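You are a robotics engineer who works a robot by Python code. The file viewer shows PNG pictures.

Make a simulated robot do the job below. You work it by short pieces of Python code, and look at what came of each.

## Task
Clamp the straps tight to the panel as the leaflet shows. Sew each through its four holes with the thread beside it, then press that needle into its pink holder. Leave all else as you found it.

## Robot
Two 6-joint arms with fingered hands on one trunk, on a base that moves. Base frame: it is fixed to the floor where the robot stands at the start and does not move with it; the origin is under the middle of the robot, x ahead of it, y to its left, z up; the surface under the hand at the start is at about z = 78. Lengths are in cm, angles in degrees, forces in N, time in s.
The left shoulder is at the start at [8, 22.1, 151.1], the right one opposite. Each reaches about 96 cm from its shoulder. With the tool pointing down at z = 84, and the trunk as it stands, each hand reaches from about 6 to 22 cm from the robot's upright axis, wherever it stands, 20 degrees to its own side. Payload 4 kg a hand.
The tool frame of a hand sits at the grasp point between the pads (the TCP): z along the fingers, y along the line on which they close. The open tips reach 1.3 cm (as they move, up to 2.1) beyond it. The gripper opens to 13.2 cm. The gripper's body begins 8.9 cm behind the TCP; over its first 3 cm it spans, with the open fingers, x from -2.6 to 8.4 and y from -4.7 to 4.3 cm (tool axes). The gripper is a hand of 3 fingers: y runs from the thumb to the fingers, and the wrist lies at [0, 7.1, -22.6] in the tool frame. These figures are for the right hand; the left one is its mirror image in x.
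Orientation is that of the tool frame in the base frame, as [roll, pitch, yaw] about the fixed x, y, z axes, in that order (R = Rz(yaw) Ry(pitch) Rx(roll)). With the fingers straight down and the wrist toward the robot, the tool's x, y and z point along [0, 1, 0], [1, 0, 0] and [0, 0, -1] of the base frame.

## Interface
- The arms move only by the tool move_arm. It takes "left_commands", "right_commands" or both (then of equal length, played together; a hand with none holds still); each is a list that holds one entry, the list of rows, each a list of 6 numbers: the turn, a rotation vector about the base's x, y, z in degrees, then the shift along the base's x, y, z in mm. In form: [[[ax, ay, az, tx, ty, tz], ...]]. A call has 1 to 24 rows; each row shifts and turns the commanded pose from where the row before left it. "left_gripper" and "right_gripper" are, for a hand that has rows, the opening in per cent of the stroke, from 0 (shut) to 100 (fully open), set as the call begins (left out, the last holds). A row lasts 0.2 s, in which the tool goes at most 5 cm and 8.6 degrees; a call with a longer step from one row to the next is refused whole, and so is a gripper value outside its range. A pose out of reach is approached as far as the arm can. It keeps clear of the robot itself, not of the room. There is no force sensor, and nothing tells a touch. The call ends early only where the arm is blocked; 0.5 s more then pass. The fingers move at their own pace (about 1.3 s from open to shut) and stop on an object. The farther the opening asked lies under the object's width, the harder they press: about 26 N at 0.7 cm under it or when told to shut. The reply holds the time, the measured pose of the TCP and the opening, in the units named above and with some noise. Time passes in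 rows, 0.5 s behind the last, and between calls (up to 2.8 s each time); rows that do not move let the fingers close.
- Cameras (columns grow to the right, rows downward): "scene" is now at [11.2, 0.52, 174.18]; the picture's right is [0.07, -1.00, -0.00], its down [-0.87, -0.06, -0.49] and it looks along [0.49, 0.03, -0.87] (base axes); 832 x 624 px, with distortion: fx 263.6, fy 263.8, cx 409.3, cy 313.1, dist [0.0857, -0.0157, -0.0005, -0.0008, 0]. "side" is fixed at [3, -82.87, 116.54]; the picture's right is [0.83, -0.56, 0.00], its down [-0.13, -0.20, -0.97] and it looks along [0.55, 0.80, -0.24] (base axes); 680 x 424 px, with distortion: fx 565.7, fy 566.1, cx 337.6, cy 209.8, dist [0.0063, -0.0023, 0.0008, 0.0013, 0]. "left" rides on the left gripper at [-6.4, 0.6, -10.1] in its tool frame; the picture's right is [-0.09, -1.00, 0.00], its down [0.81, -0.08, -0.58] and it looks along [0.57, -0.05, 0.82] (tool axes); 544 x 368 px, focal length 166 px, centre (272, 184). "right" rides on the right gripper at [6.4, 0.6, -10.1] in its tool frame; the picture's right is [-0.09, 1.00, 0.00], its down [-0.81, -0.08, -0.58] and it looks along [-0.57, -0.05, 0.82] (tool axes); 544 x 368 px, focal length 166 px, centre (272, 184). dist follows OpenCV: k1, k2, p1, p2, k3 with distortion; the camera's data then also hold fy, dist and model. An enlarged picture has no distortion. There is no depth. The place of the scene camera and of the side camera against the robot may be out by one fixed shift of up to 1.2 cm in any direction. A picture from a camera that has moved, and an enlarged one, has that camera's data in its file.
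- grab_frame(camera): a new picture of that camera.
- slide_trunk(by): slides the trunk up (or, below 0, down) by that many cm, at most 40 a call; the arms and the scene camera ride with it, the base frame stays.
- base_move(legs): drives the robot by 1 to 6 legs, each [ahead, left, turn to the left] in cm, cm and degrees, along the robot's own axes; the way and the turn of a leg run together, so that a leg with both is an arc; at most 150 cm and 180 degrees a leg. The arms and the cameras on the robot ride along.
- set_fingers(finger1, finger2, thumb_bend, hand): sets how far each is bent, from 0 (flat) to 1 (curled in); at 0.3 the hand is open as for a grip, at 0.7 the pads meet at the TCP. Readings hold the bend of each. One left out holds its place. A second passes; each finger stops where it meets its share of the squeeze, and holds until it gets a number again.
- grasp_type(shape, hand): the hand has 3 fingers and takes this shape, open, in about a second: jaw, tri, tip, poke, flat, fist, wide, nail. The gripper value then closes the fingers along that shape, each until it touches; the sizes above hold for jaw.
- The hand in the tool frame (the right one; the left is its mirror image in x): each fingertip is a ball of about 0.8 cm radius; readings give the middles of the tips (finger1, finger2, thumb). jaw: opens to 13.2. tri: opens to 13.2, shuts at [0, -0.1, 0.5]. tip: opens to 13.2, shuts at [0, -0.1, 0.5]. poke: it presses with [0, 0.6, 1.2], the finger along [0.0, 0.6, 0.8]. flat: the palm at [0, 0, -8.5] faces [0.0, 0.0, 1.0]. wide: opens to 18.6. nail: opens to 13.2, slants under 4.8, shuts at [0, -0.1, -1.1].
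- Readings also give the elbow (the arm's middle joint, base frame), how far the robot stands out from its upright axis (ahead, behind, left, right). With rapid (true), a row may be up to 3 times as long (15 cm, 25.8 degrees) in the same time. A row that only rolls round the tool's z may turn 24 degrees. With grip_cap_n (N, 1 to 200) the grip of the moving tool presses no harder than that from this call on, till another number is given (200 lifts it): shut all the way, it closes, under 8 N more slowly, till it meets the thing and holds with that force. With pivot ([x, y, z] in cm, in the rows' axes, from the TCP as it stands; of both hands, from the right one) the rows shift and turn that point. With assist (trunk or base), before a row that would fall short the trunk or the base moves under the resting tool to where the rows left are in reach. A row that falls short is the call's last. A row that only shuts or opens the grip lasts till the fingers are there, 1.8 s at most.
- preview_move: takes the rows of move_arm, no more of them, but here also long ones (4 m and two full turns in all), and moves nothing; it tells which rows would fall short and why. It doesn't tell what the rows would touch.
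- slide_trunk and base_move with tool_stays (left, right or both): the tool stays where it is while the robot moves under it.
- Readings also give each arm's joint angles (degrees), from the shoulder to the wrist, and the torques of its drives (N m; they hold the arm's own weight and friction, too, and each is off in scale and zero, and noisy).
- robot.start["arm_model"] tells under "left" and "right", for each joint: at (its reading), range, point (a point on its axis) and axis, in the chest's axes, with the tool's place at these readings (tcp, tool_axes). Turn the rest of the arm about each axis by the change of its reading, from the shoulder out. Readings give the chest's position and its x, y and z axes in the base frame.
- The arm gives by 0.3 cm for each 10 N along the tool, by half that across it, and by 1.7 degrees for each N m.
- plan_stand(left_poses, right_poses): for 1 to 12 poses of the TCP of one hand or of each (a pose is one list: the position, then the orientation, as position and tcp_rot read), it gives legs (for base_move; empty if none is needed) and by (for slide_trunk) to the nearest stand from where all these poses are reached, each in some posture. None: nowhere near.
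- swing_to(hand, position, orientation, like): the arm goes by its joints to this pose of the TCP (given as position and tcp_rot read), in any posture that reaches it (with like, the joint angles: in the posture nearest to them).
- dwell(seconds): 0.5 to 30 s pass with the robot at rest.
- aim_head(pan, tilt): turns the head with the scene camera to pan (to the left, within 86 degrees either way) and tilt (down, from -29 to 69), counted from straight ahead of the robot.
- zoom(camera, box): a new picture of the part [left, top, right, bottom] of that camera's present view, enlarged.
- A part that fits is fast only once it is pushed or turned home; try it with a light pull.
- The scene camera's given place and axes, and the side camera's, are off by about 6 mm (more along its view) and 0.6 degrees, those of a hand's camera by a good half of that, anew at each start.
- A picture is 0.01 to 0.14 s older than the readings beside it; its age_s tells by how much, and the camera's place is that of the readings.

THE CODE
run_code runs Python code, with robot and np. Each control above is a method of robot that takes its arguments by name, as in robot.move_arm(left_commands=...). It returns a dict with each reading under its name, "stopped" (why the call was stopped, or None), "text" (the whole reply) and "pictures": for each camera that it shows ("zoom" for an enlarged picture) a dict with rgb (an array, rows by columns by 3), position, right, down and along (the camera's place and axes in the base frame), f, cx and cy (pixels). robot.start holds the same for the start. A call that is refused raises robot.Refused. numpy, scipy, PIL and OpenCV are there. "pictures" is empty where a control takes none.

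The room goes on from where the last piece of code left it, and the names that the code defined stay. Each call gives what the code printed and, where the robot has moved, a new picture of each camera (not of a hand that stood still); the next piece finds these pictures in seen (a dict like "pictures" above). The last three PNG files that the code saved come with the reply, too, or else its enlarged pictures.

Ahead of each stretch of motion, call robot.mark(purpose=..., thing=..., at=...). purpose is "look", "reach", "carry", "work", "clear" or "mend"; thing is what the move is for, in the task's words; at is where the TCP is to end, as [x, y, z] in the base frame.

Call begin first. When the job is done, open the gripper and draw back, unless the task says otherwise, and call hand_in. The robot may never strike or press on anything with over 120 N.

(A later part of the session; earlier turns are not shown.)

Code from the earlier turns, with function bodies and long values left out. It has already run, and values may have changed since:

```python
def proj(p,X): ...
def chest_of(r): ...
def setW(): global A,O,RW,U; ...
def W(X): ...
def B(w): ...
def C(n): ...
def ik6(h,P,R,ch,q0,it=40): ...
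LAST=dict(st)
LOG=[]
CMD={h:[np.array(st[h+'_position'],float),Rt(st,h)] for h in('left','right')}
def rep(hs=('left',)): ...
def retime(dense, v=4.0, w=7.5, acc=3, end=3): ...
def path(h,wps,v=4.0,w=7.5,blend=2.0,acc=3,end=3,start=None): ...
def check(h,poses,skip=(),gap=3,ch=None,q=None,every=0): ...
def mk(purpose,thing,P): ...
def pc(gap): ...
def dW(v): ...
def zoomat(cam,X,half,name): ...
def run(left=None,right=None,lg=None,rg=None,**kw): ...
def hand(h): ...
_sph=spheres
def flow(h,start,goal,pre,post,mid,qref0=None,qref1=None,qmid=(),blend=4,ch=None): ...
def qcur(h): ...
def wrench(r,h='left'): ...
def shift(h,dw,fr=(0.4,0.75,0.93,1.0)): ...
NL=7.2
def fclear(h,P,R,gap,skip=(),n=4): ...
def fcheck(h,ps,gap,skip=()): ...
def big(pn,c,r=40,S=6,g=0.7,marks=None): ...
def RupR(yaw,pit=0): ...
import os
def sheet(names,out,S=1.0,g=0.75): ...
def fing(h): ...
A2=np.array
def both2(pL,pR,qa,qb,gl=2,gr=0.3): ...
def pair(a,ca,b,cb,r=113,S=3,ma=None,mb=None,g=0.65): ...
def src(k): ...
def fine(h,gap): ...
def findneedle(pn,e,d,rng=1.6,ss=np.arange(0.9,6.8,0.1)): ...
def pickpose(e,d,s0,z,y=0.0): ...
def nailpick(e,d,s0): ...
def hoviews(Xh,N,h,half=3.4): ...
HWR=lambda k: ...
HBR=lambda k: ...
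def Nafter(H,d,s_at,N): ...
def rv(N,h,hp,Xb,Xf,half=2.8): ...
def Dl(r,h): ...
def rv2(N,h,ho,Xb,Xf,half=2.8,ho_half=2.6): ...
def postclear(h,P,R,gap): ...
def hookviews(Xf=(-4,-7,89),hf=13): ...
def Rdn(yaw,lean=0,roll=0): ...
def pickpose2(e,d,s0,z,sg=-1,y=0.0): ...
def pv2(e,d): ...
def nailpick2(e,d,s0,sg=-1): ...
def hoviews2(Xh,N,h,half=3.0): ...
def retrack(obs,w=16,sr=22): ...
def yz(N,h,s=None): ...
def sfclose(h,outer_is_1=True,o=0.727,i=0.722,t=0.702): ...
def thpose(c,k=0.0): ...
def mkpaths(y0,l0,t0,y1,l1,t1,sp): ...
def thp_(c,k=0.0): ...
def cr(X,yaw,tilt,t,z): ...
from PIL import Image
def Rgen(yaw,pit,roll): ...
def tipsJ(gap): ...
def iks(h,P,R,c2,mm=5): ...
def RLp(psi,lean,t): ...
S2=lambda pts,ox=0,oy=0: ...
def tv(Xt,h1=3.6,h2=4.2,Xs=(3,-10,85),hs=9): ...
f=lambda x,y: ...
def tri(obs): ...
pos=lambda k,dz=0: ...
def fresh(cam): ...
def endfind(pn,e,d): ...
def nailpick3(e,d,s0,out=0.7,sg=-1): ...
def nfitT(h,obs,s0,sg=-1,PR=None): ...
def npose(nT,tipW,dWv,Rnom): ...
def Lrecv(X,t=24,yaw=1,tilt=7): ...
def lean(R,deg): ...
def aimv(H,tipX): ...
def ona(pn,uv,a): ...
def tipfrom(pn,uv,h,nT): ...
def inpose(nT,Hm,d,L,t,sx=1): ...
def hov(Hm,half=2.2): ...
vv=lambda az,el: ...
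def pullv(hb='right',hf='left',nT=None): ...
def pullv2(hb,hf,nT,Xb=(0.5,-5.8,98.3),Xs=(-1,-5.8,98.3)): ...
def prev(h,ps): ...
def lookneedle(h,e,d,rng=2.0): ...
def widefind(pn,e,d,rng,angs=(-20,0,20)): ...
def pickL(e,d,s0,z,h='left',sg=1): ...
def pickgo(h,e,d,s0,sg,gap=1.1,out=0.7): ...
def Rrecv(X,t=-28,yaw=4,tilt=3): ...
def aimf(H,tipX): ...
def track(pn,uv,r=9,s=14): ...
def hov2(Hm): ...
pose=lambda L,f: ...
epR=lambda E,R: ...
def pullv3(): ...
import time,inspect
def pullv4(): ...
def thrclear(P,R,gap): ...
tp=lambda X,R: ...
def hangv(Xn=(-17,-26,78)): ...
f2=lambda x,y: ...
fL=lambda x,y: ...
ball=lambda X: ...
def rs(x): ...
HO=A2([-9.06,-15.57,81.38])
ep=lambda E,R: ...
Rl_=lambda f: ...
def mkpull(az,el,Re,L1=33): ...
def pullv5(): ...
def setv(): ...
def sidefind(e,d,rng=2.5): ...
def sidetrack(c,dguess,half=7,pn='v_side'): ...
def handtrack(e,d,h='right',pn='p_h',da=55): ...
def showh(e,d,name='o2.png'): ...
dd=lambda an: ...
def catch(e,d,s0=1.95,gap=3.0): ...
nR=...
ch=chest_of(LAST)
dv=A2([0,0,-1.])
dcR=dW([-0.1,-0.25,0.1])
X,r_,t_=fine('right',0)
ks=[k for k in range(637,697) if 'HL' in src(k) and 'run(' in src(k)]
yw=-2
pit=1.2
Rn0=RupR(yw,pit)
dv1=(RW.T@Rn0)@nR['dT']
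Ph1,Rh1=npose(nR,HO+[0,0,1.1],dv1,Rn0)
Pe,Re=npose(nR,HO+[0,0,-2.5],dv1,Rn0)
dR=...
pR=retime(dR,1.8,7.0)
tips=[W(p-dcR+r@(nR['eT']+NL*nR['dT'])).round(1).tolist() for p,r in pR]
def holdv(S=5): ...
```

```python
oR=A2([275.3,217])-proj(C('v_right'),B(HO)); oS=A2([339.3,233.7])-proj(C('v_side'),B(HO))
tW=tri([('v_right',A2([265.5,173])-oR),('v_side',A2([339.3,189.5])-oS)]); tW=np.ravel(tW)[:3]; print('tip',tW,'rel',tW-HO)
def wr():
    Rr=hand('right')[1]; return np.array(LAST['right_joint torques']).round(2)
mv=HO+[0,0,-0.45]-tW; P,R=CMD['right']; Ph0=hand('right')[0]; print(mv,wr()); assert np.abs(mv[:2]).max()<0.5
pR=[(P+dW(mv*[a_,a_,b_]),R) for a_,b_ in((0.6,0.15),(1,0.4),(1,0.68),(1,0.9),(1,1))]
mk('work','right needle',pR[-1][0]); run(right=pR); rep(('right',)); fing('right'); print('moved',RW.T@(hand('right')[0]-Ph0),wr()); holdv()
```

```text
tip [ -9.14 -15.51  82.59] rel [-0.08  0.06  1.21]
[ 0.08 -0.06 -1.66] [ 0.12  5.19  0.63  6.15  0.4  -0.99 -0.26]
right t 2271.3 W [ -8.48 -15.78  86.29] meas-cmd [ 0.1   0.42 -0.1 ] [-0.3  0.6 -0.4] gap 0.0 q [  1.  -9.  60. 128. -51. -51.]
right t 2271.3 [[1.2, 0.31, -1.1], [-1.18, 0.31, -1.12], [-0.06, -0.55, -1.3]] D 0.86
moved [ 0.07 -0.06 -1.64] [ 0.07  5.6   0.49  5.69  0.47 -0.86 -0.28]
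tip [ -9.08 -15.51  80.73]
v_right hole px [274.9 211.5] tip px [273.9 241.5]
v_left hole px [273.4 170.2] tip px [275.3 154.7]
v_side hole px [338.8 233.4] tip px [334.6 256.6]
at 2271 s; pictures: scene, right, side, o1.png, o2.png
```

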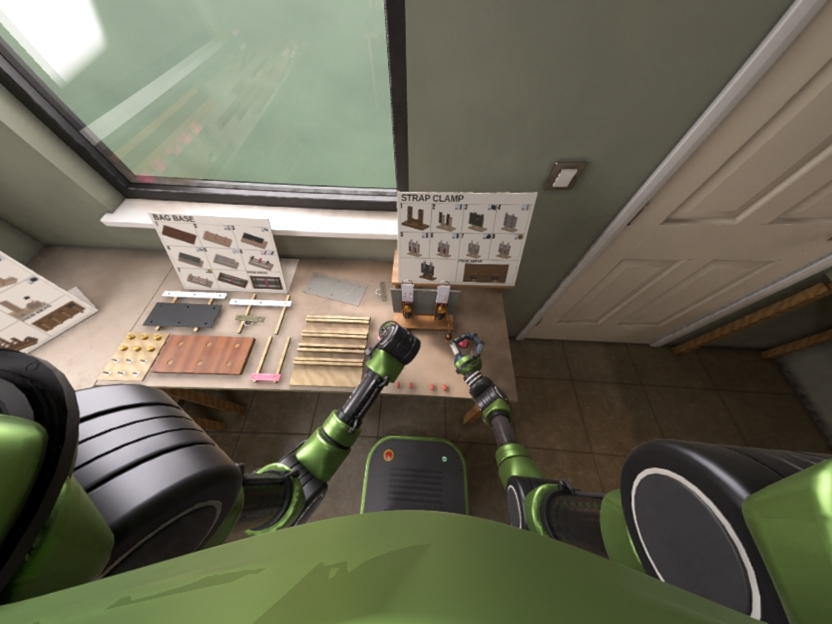

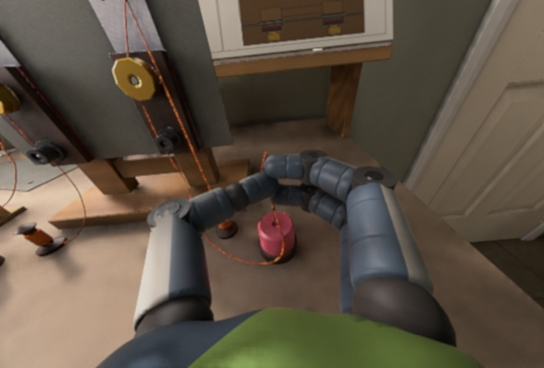

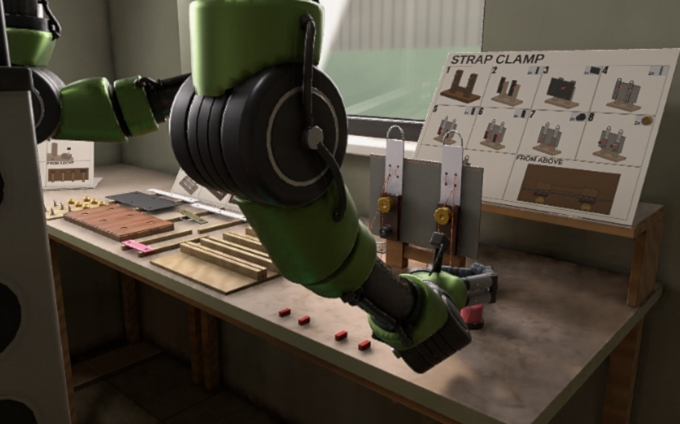

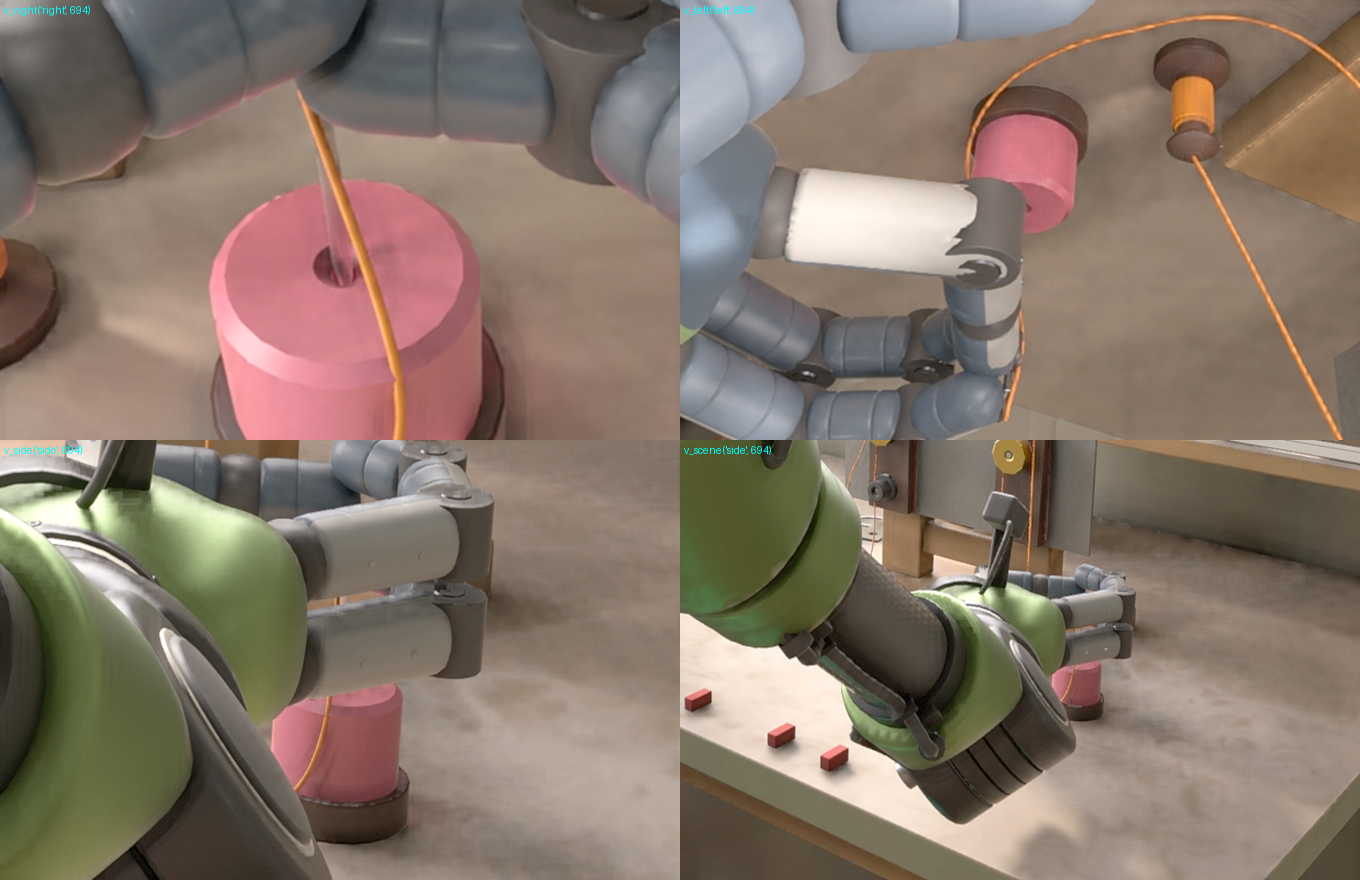

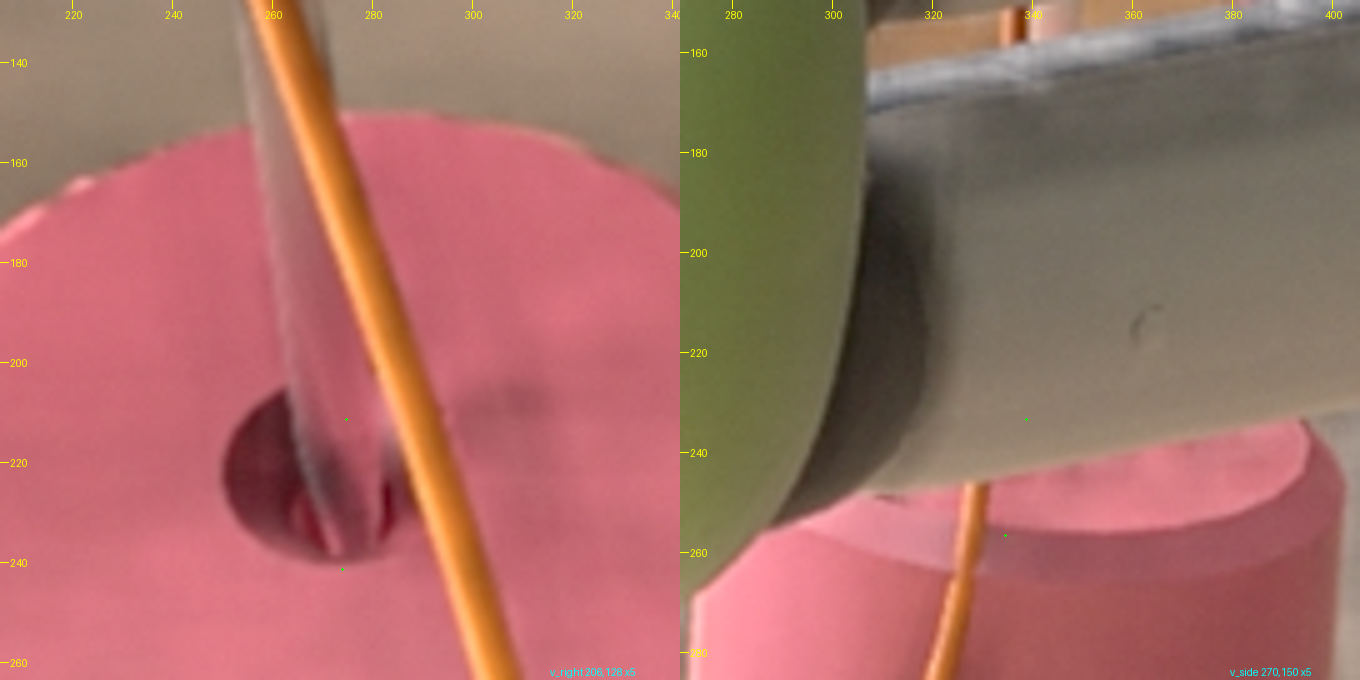

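```python
w0_=wrench(LAST,'right')[0][0]; z0=W(hand('right')[0])[2]; print('base',wrench(LAST,'right'),z0)
def eyev(n): P,R=hand('right'); zoomat('right',P+R@[1.2,0,-0.4],2.0,n); os.remove(n+'.png')
eyev('e0'); mk('work','right needle',CMD['right'][0]-[0,0,2.2])
for dz in(0.8,0.65,0.4,0.3,0.25):
    run(right=shift('right',[-0.02*dz,0.02*dz,-dz],(0.45,0.85,1.0))); f=wrench(LAST,'right')[0][0]-w0_; print(round(z0-W(hand('right')[0])[2],2),round(f,1),wr()[4:])
    if abs(f)>3: break
fing('right'); eyev('e1'); holdv(); pair('e0',(272,184),'e1',(272,184),r=170,S=2); os.rename('o2.png','o3.png')
```

```text
base (array([1.06, 0.14]), array([-0.21,  0.24,  0.21])) 86.19466229332016
0.78 0.2 [ 0.45 -1.04 -0.24]
1.48 -0.1 [ 0.42 -0.92 -0.27]
1.88 -1.0 [ 0.26 -0.87 -0.18]
1.93 -4.1 [ 0.01 -0.34  0.08]
right t 2275.5 [[1.2, 0.31, -1.1], [-1.18, 0.31, -1.12], [0.03, -0.51, -1.36]] D 0.82
tip [ -9.12 -15.58  78.8 ]
v_right hole px [275.7 216.6] tip px [290.4 342.2]
v_left hole px [273.6 170.1] tip px [278.2 114.4]
v_side hole px [338.8 233.4] tip px [332.  327.5]
at 2275 s; pictures: scene, right, side, o1.png, o3.png
```

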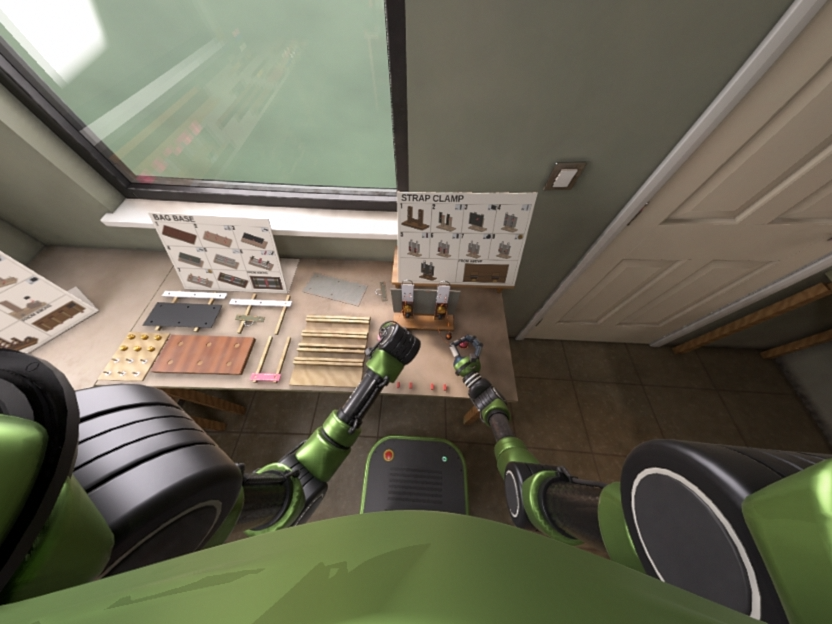

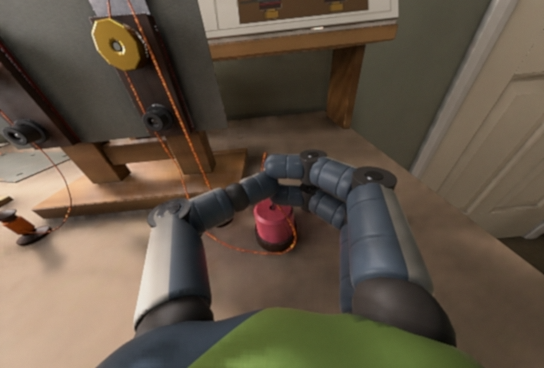

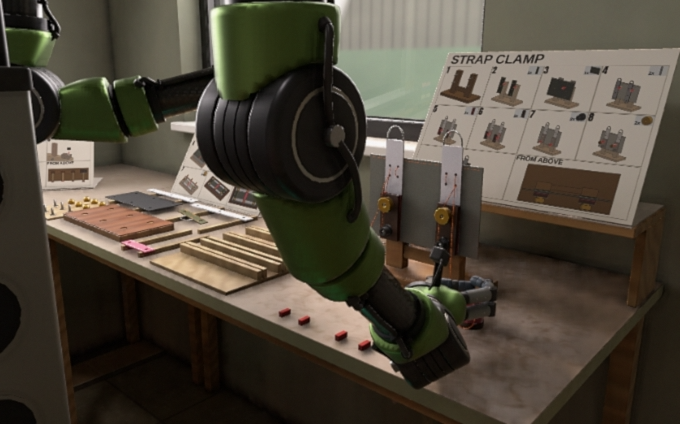

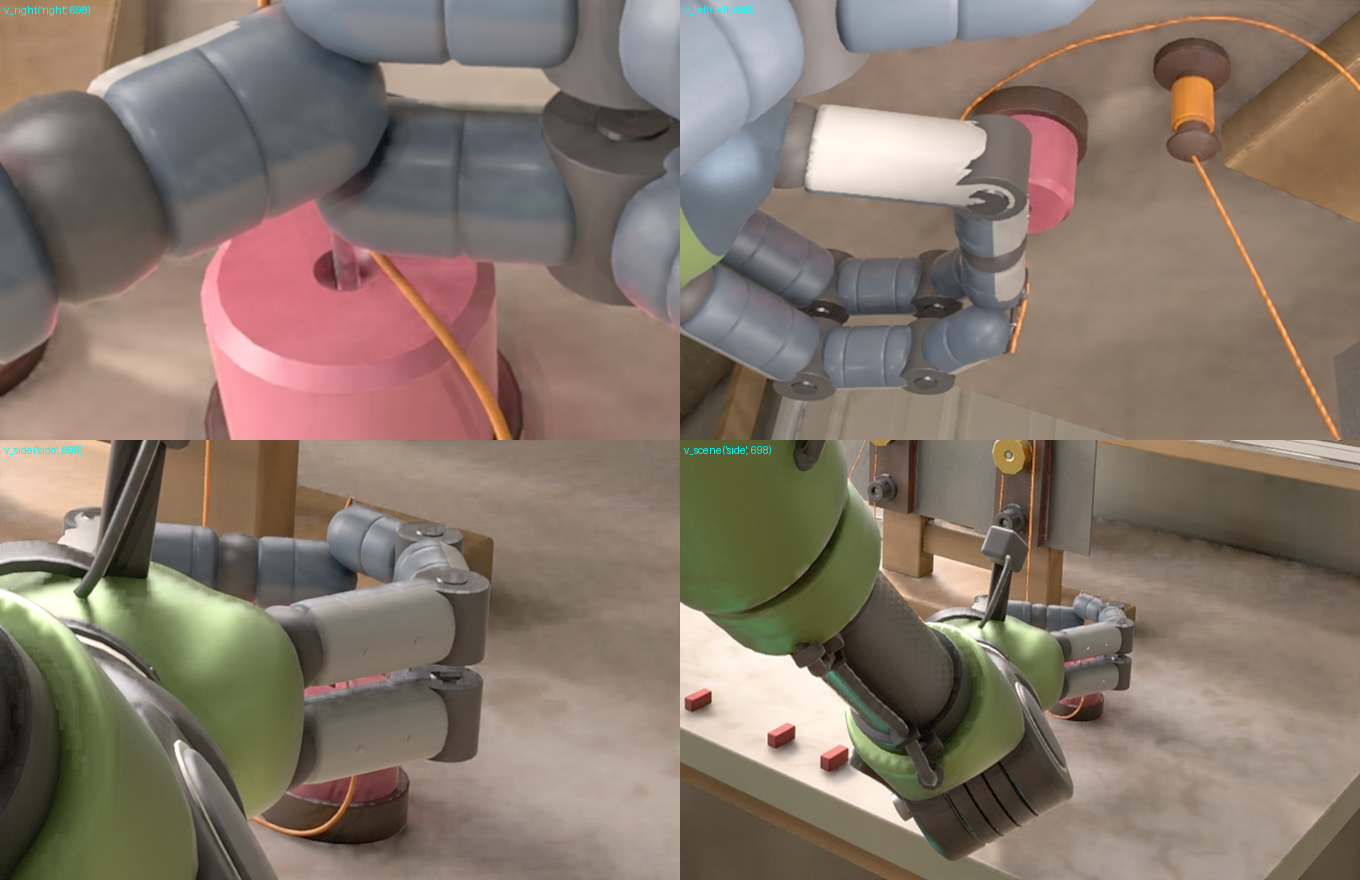

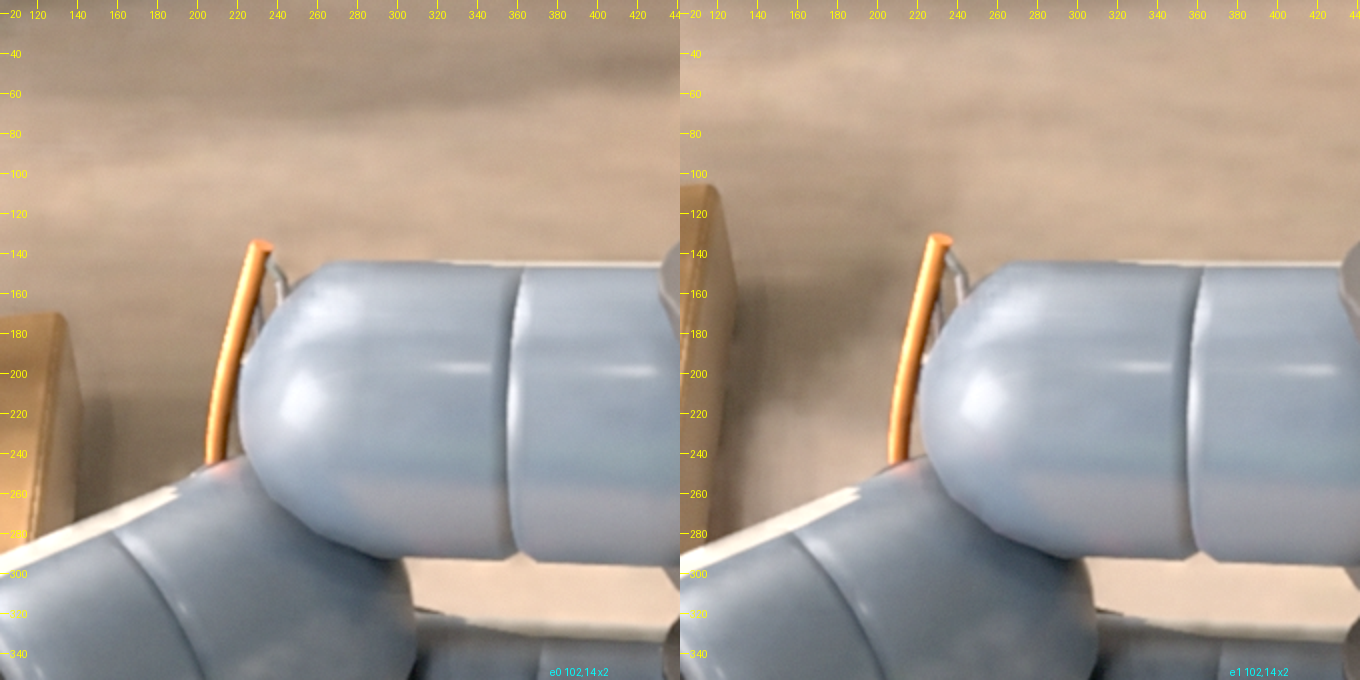

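```python
for L_ in LOG:
    if 1322<L_['t']<1362:
        try:
            P_=A2(L_['left_position']) if 'left_position' in L_ else None
        except Exception: P_=None
        if P_ is None: P_=A2([v for k,v in L_.items() if k.startswith('left') and 'position' in k][0])
        print(L_['t'],W(P_).round(2),'cmd z',round(float(L_['cmd']['left'][0][2]),2),wrench(L_,'left')[0])
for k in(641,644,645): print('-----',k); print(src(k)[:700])
```

```text
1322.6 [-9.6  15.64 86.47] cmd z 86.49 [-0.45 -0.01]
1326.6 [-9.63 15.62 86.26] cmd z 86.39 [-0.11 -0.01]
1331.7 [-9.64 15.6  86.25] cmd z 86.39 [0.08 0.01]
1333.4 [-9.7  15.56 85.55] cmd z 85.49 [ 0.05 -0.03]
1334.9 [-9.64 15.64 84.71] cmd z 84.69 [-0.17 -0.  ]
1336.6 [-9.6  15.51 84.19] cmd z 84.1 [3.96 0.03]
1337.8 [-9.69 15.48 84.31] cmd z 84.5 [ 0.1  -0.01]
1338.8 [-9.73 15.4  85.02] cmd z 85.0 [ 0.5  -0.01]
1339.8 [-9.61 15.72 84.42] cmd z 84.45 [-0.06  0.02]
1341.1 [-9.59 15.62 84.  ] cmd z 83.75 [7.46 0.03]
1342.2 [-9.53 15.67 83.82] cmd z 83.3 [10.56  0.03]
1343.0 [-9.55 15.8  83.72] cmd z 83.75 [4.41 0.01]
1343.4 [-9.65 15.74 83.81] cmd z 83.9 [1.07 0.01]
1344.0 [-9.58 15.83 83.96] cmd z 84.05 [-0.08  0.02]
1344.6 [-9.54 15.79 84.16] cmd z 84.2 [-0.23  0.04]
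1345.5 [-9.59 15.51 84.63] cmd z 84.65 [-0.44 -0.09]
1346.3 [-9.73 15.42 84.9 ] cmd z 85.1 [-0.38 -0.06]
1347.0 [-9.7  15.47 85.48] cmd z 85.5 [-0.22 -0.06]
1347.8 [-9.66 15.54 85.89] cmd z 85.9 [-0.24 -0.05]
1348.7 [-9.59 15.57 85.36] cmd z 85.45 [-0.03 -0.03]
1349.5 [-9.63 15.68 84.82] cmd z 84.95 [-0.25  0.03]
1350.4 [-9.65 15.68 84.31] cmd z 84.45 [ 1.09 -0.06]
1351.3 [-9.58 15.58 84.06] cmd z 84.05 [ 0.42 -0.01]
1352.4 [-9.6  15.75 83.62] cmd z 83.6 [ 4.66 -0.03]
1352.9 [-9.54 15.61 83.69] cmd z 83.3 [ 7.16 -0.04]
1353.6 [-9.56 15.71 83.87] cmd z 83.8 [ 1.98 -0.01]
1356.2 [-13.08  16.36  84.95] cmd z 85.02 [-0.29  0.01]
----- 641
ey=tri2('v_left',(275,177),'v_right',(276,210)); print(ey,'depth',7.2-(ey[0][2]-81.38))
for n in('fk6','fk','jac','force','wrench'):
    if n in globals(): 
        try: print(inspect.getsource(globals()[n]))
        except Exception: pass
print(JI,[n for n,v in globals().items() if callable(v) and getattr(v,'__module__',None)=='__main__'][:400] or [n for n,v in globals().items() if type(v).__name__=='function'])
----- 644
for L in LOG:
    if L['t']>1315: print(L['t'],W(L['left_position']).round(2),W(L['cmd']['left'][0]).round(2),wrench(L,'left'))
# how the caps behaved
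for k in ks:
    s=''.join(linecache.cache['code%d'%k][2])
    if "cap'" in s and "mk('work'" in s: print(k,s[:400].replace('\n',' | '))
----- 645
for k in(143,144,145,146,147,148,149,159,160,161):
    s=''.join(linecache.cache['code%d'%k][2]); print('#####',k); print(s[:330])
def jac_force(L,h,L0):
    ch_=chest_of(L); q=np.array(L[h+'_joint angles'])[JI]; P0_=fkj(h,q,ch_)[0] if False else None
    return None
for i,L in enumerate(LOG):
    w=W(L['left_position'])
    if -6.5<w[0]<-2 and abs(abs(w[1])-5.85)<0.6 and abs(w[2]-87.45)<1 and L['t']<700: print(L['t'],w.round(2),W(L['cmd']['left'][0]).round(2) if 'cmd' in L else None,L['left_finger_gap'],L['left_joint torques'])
at 2275 s; pictures: none, as the robot has not moved
```

```python
run(right=shift('right',[0,0,-0.2],(0.5,1.0))); print(round(z0-W(hand('right')[0])[2],2),round(wrench(LAST,'right')[0][0]-w0_,1))
P,R=CMD['right']; P1=P+[0,0,0.33]; Pb=P1-R[:,2]*4.0+[0,0,1.5]; mk('clear','right needle',Pb)
run(right=[(P+[0,0,0.2],R),(P1,R)]); print(round(z0-W(hand('right')[0])[2],2),round(wrench(LAST,'right')[0][0]-w0_,1))
pR=[(P1,R)]*3+path('right',[(P1-R[:,2]*1.8+[0,0,0.3],R),(Pb,R)],v=1.1,blend=0.8,acc=2,end=2); run(right=pR,rg=pc(1.8)); rep(('right',))
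Xc=B(HO+[0,0,2.2]); zoomat('right',Xc,4.5,'v_right'); zoomat('left',Xc,5,'v_left'); zoomat('scene',Xc,7,'v_side'); zoomat('side',B([-10,-12,86]),11,'v_scene')
nm=['v_right','v_left','v_side','v_scene']; [os.remove(n+'.png') for n in nm]; sheet(nm,'o1.png',g=0.6)
```

```text
2.11 -8.6
2.06 -1.2
right t 2279.5 W [-12.6  -15.69  85.74] meas-cmd [ 0.01  0.33 -0.21] [-0.4  0.7 -0.3] gap 1.81 q [  0. -14.  63. 129. -52. -54.]
at 2281 s; pictures: scene, right, side, o1.png
```

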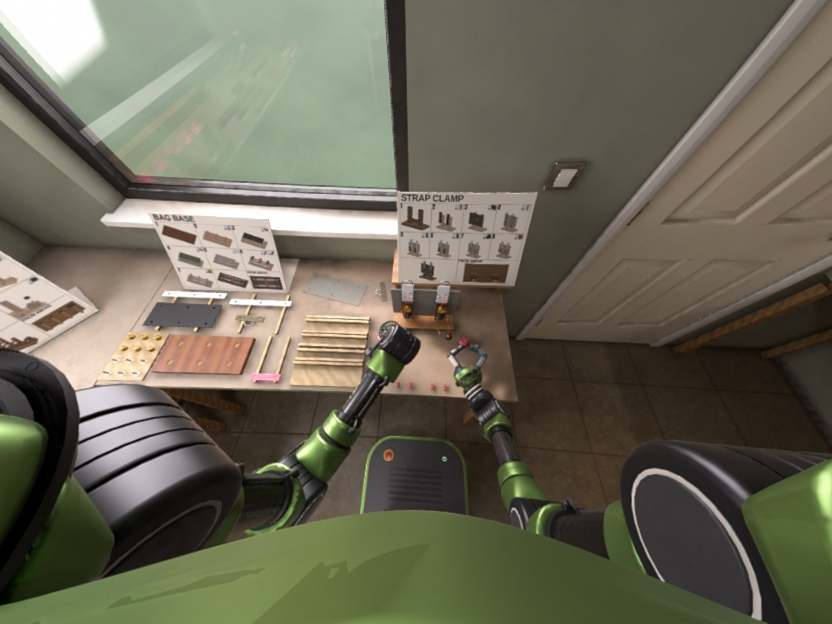

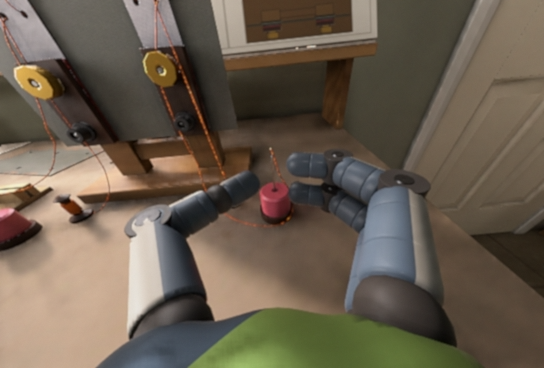

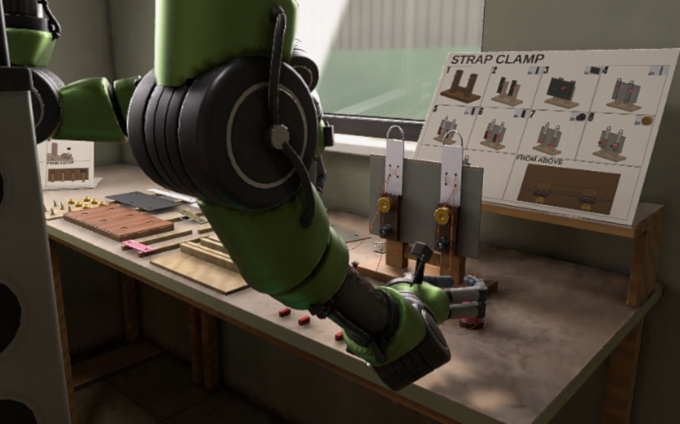

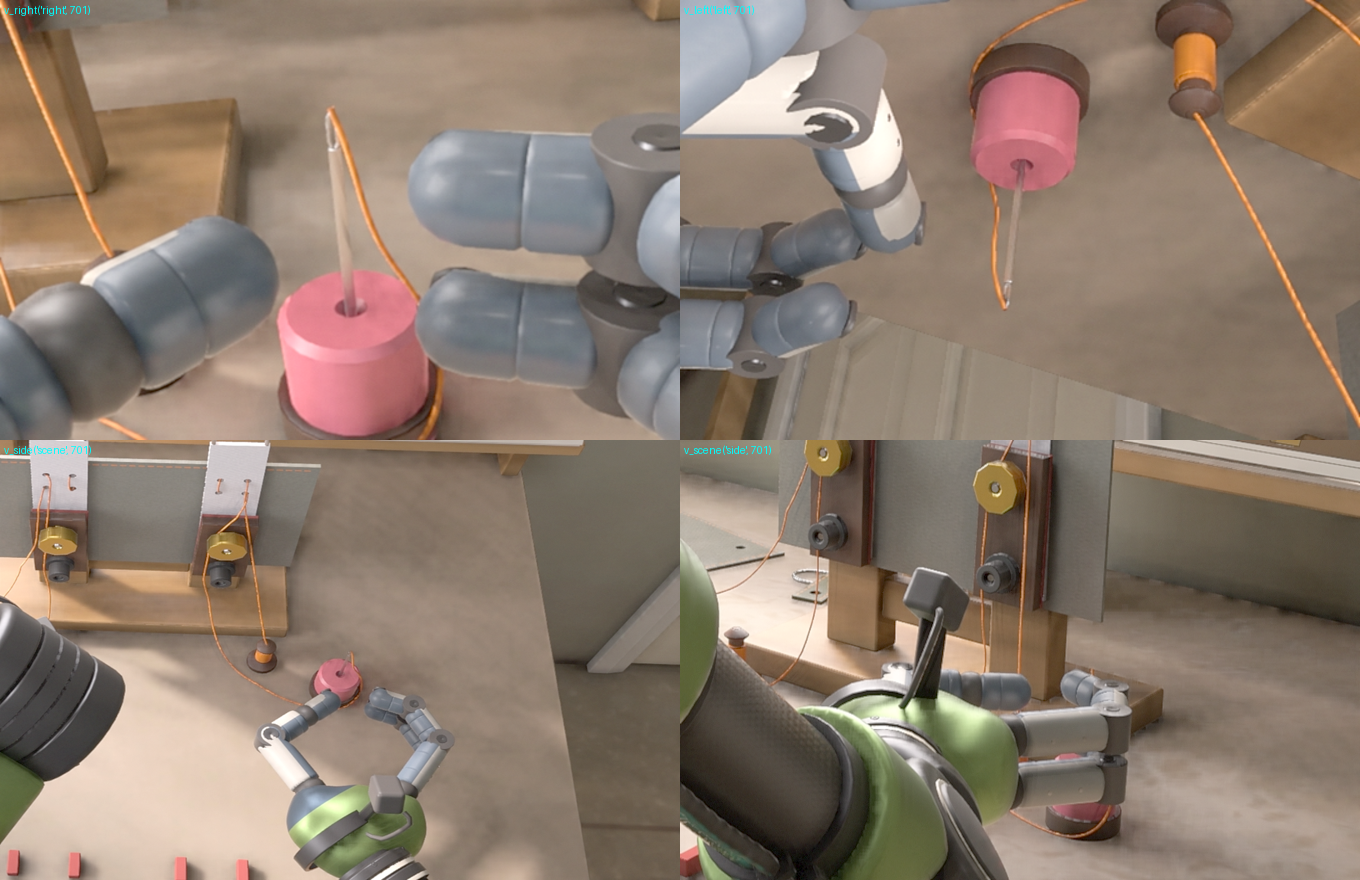

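```python
ch=chest_of(LAST)
for c in('left','right'): fresh(c)
zoomat('right',B([-2,-6,90]),6,'i_r'); zoomat('left',B([-2,6,90]),7,'i_l'); zoomat('left',B([-9.25,15.5,83]),5,'i_h'); zoomat('left',B([-2,-6,90]),7,'i_l2'); nm=['i_r','i_l','i_h','i_l2']; [os.remove(n+'.png') for n in nm]; sheet(nm,'o1.png',g=0.6)
P,R=CMD['right']; Pl_,Rl_2=CMD['left']
pR=path('right',[(P+dW([-3,-1,4]),RupR(0,8)),(B([-22,-25,103]),RupR(8,35))],v=2.2,w=5,blend=3,acc=3,end=4); check('right',pR,gap=6); fcheck('right',pR,6)
pL=path('left',[(B([-23,13,105]),Rdn(-50,-10,-4))],v=1.4,w=4,acc=3,end=4); check('left',pL,gap=6); print(prev('right',pR),prev('left',pL))
```

```text
right 13 rows; ikerr 0.0 joint margin (np.float64(15.9), 12, array([ 42., -30., 128.,  65., -99.,  29.])) max step 11 end q [ 42. -30. 128.  65. -99.  29.] 
   clear [(3.4, 'table', 'box', 0), (4.1, 'holdR', 'tip', 0), (6.1, 'spoolR', 'tip', 0), (7.4, 'blk3', 'box', 1)]
  fine right [(3.1, 'table', 'box', 0), (4.7, 'holdR', 'fing', 0), (6.4, 'blk3', 'palm', 0), (7.1, 'spoolR', 'thumb', 0), (9.4, 'blk2', 'palm', 0)]
left 12 rows; ikerr 0.0 joint margin (np.float64(10.4), 11, array([ -23.,  -13.,  137.,  -28.,  -97., -123.])) max step 3 end q [ -23.  -13.  137.  -28.  -97. -123.] 
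   clear [(12.1, 'nutL', 'tip', 0), (13.2, 'redL', 'finger', 0), (13.4, 'holdL', 'tip', 0), (13.8, 'pan', 'finger', 1)]
(False, "right hand would fall short: row 5, 6, 7, 8, 9, 10, 11, 12, 13 (row 5: the arm would meet the robot's body; short by 0.6 cm and 1.0 degrees; the last pose is in") (True, 'every row is in reach\nleft fingertips at the last pose, as now bent (base frame): [[43.4, -3.0, 105.9], [45.3, -4.4, 106.4], [46.1, -1.2, 106.1]]')
at 2281 s; pictures: scene, side, o1.png
```

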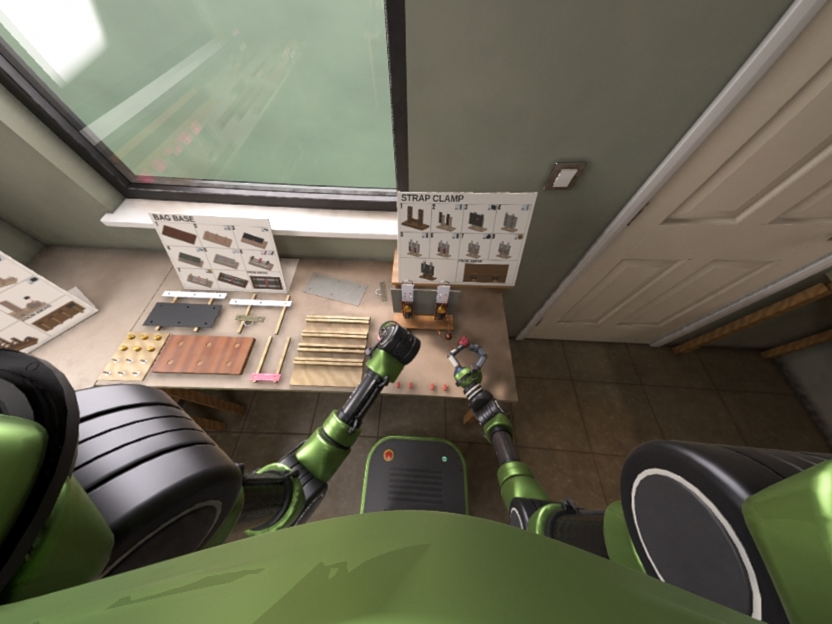

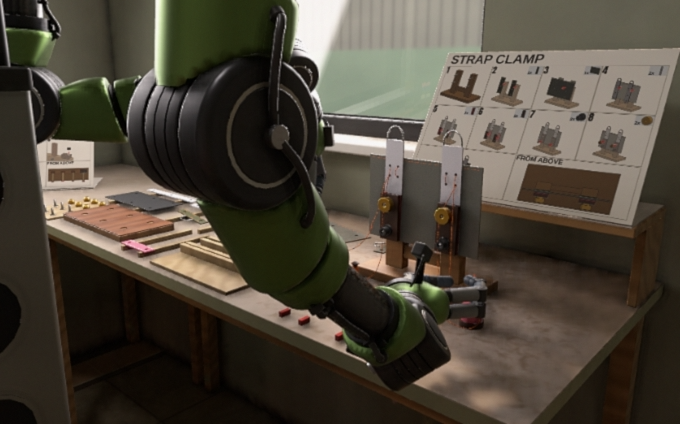

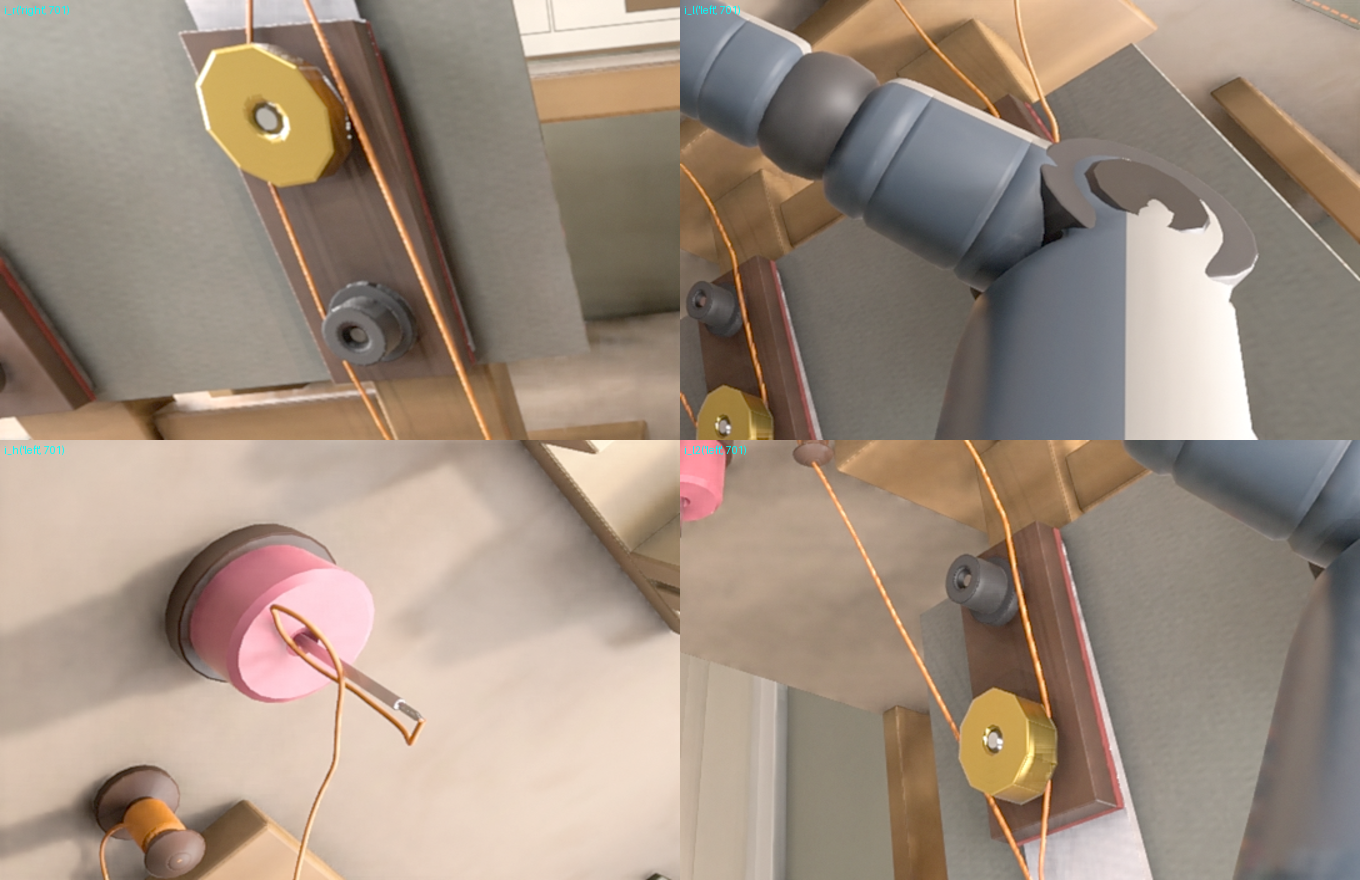

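```python
for wa,wb in(((P+dW([-1,-1.5,4.5]),RupR(2,10)),(B([-17,-28,104]),RupR(8,42))),((P+dW([-0.5,-2,4.5]),RupR(4,14)),(B([-15,-28,104]),RupR(10,50)))):
    pR=path('right',[wa,wb],v=2.2,w=5,blend=3,acc=3,end=4); check('right',pR,gap=6); fcheck('right',pR,4); ok,t=prev('right',pR); print(ok,t[:120])
    if ok: break
assert ok
mk('clear','right needle',pR[-1][0]); run(left=pL,right=pR,lg=pc(4.5),rg=pc(4.5),grip_cap_n=200); rep(('left','right'))
zoomat('scene',B([-4,0,88]),15,'i_a'); zoomat('side',B([-4,0,90]),15,'i_b'); zoomat('left',B([-2,6,91]),9,'i_c'); zoomat('right',B([-3,-8,89]),11,'i_d'); nm=['i_a','i_b','i_c','i_d']; [os.remove(n+'.png') for n in nm]; sheet(nm,'o1.png',g=0.6)
```

```text
right 13 rows; ikerr 0.0 joint margin (np.float64(13.2), 12, array([  37.,  -18.,  125.,   61., -102.,   44.])) max step 14 end q [  37.  -18.  125.   61. -102.   44.] 
   clear [(3.6, 'table', 'box', 0), (4.2, 'holdR', 'tip', 0), (6.0, 'spoolR', 'tip', 0), (12.7, 'nutR', 'tip', 4)]
  fine right [(3.3, 'table', 'box', 0), (4.3, 'holdR', 'fing', 0), (6.7, 'blk3', 'palm', 0), (7.4, 'spoolR', 'thumb', 0), (9.6, 'blk2', 'palm', 0)]
False right hand would fall short: row 5, 6, 7, 8, 9, 10, 11, 12, 13 (row 5: the arm would meet the robot's body; short by 1.2
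right 13 rows; ikerr 0.0 joint margin (np.float64(8.6), 12, array([  32.,  -11.,  123.,   57., -106.,   54.])) max step 15 end q [  32.  -11.  123.   57. -106.   54.] 
   clear [(3.5, 'table', 'box', 0), (4.0, 'holdR', 'tip', 0), (5.9, 'spoolR', 'tip', 0), (12.0, 'nutR', 'tip', 4)]
  fine right [(3.2, 'table', 'box', 0), (4.1, 'holdR', 'fing', 0), (6.7, 'blk3', 'palm', 0), (7.2, 'spoolR', 'thumb', 0), (9.6, 'blk2', 'palm', 0)]
False right hand would fall short: row 5, 6, 7, 8, 9, 10, 11, 12, 13 (row 5: the arm would meet the robot's body; short by 0.7
Traceback (most recent call last):
  File "code926", line 4, in <module>
    assert ok
           ^^
AssertionError
at 2281 s; pictures: scene, side
```

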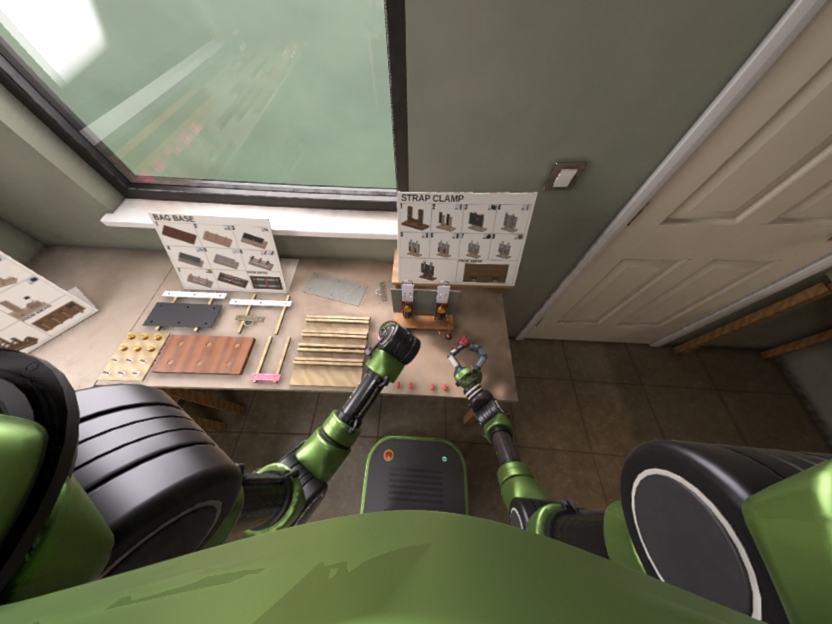

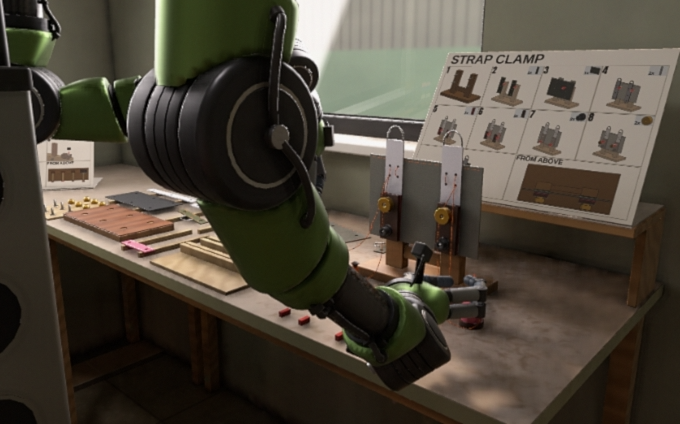

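```python
print(W(CMD['right'][0]), W(CMD['left'][0]))
cands={
 'A':[(B([-12.8,-19,90]),RupR(8,12)),(B([-12,-25,98]),RupR(18,35))],
 'B':[(B([-12.8,-18,90]),RupR(10,15)),(B([-12,-24,100]),RupR(20,40))],
 'C':[(B([-12.6,-19,89]),RupR(10,8)),(B([-11,-27,98]),RupR(20,35))],
 'D':[(B([-13,-17,91]),RupR(6,18)),(B([-14,-22,100]),RupR(18,45))],
 'E':[(B([-13,-18,91]),RupR(12,20)),(B([-15,-24,101]),RupR(25,50))],
}
PP={}
for k,w in cands.items():
    p=path('right',w,v=1.6,w=4.5,acc=3,end=4); PP[k]=p
    print(k,len(p),prev('right',p))
    check('right',p,gap=4.5)
```

```text
[-12.61 -16.02  85.95] [-20.   8.  94.]
A 12 (True, 'every row is in reach\nright fingertips at the last pose, as now bent (base frame): [[65.7, -38.1, 99.5], [64.5, -38.8, 97.6], [63.2, -35.5, 98.6]]')
right 12 rows; ikerr 0.0 joint margin (np.float64(18.5), 11, array([ 31., -12., 107.,  64., -97.,  27.])) max step 12 end q [ 31. -12. 107.  64. -97.  27.] 
   clear [(3.3, 'table', 'box', 0), (3.6, 'holdR', 'tip', 0), (6.0, 'spoolR', 'tip', 0), (13.6, 'nutR', 'tip', 6)]
B 14 (True, 'every row is in reach\nright fingertips at the last pose, as now bent (base frame): [[65.6, -37.0, 101.5], [64.3, -37.9, 99.7], [62.9, -34.6, 100.7]]')
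right 14 rows; ikerr 0.0 joint margin (np.float64(14.5), 13, array([  28.,  -10.,  111.,   62., -101.,   35.])) max step 11 end q [  28.  -10.  111.   62. -101.   35.] 
   clear [(3.2, 'table', 'box', 0), (3.4, 'holdR', 'tip', 0), (5.9, 'spoolR', 'tip', 0), (12.1, 'nutR', 'tip', 6)]
C 14 (True, 'every row is in reach\nright fingertips at the last pose, as now bent (base frame): [[67.2, -39.8, 99.5], [66.0, -40.6, 97.5], [64.6, -37.3, 98.6]]')
right 14 rows; ikerr 0.0 joint margin (np.float64(14.3), 13, array([  34.,   -8.,  103.,   64., -101.,   25.])) max step 11 end q [  34.   -8.  103.   64. -101.   25.] 
   clear [(3.1, 'table', 'box', 0), (3.5, 'holdR', 'tip', 0), (5.9, 'spoolR', 'tip', 0), (14.0, 'pan', 'tip', 7)]
D 14 (True, 'every row is in reach\nright fingertips at the last pose, as now bent (base frame): [[63.2, -35.5, 101.6], [61.8, -36.4, 99.9], [60.6, -33.0, 100.8]]')
right 14 rows; ikerr 0.0 joint margin (np.float64(16.1), 13, array([ 24., -14., 116.,  58., -99.,  43.])) max step 12 end q [ 24. -14. 116.  58. -99.  43.] 
   clear [(3.3, 'table', 'box', 0), (3.5, 'holdR', 'tip', 0), (5.9, 'spoolR', 'tip', 0), (10.9, 'nutR', 'tip', 5)]
E 16 (True, 'every row is in reach\nright fingertips at the last pose, as now bent (base frame): [[63.0, -37.5, 102.5], [61.6, -38.6, 101.0], [60.1, -35.4, 101.8]]')
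right 16 rows; ikerr 0.0 joint margin (np.float64(2.7), 15, array([  28.,   -9.,  116.,   57., -112.,   43.])) max step 11 end q [  28.   -9.  116.   57. -112.   43.] 
   clear [(3.2, 'table', 'box', 0), (3.4, 'holdR', 'tip', 0), (5.9, 'spoolR', 'tip', 0), (12.4, 'nutR', 'tip', 7)]
at 2281 s; pictures: scene, side
```

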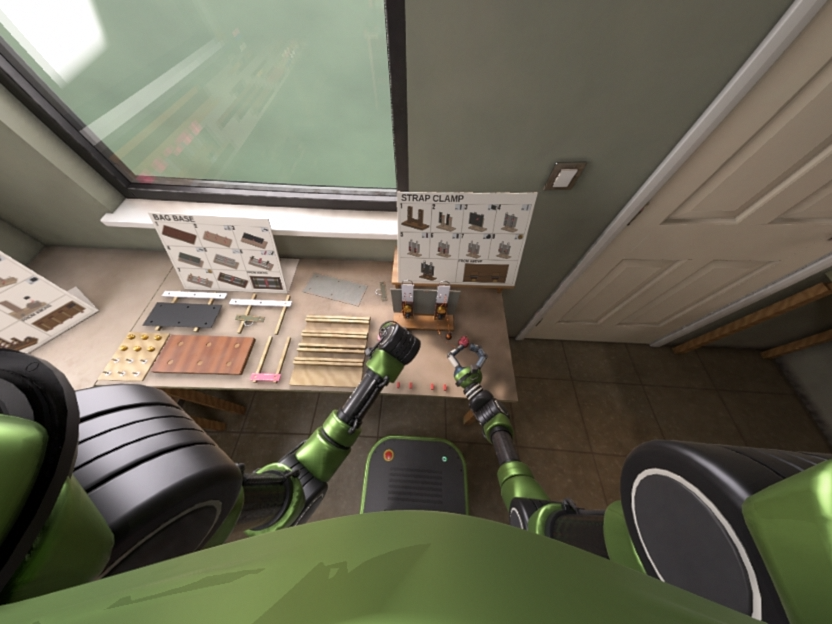

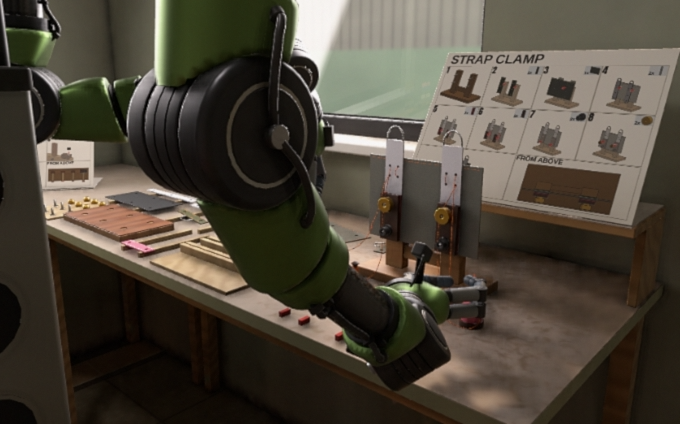

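```python
fresh('right'); fresh('side'); fresh('scene')
zoomat('side',B([-9,-14,86]),9,'a1'); zoomat('scene',B([-9,-14,84]),10,'a2'); zoomat('right',B([-9,-15,84]),7,'a3'); zoomat('right',B([-7,-12,86]),14,'a4')
sheet(['a1','a2','a3','a4'],'/tmp/s.png')
```

```text
at 2281 s; pictures: a3.png, a4.png, s.png
```

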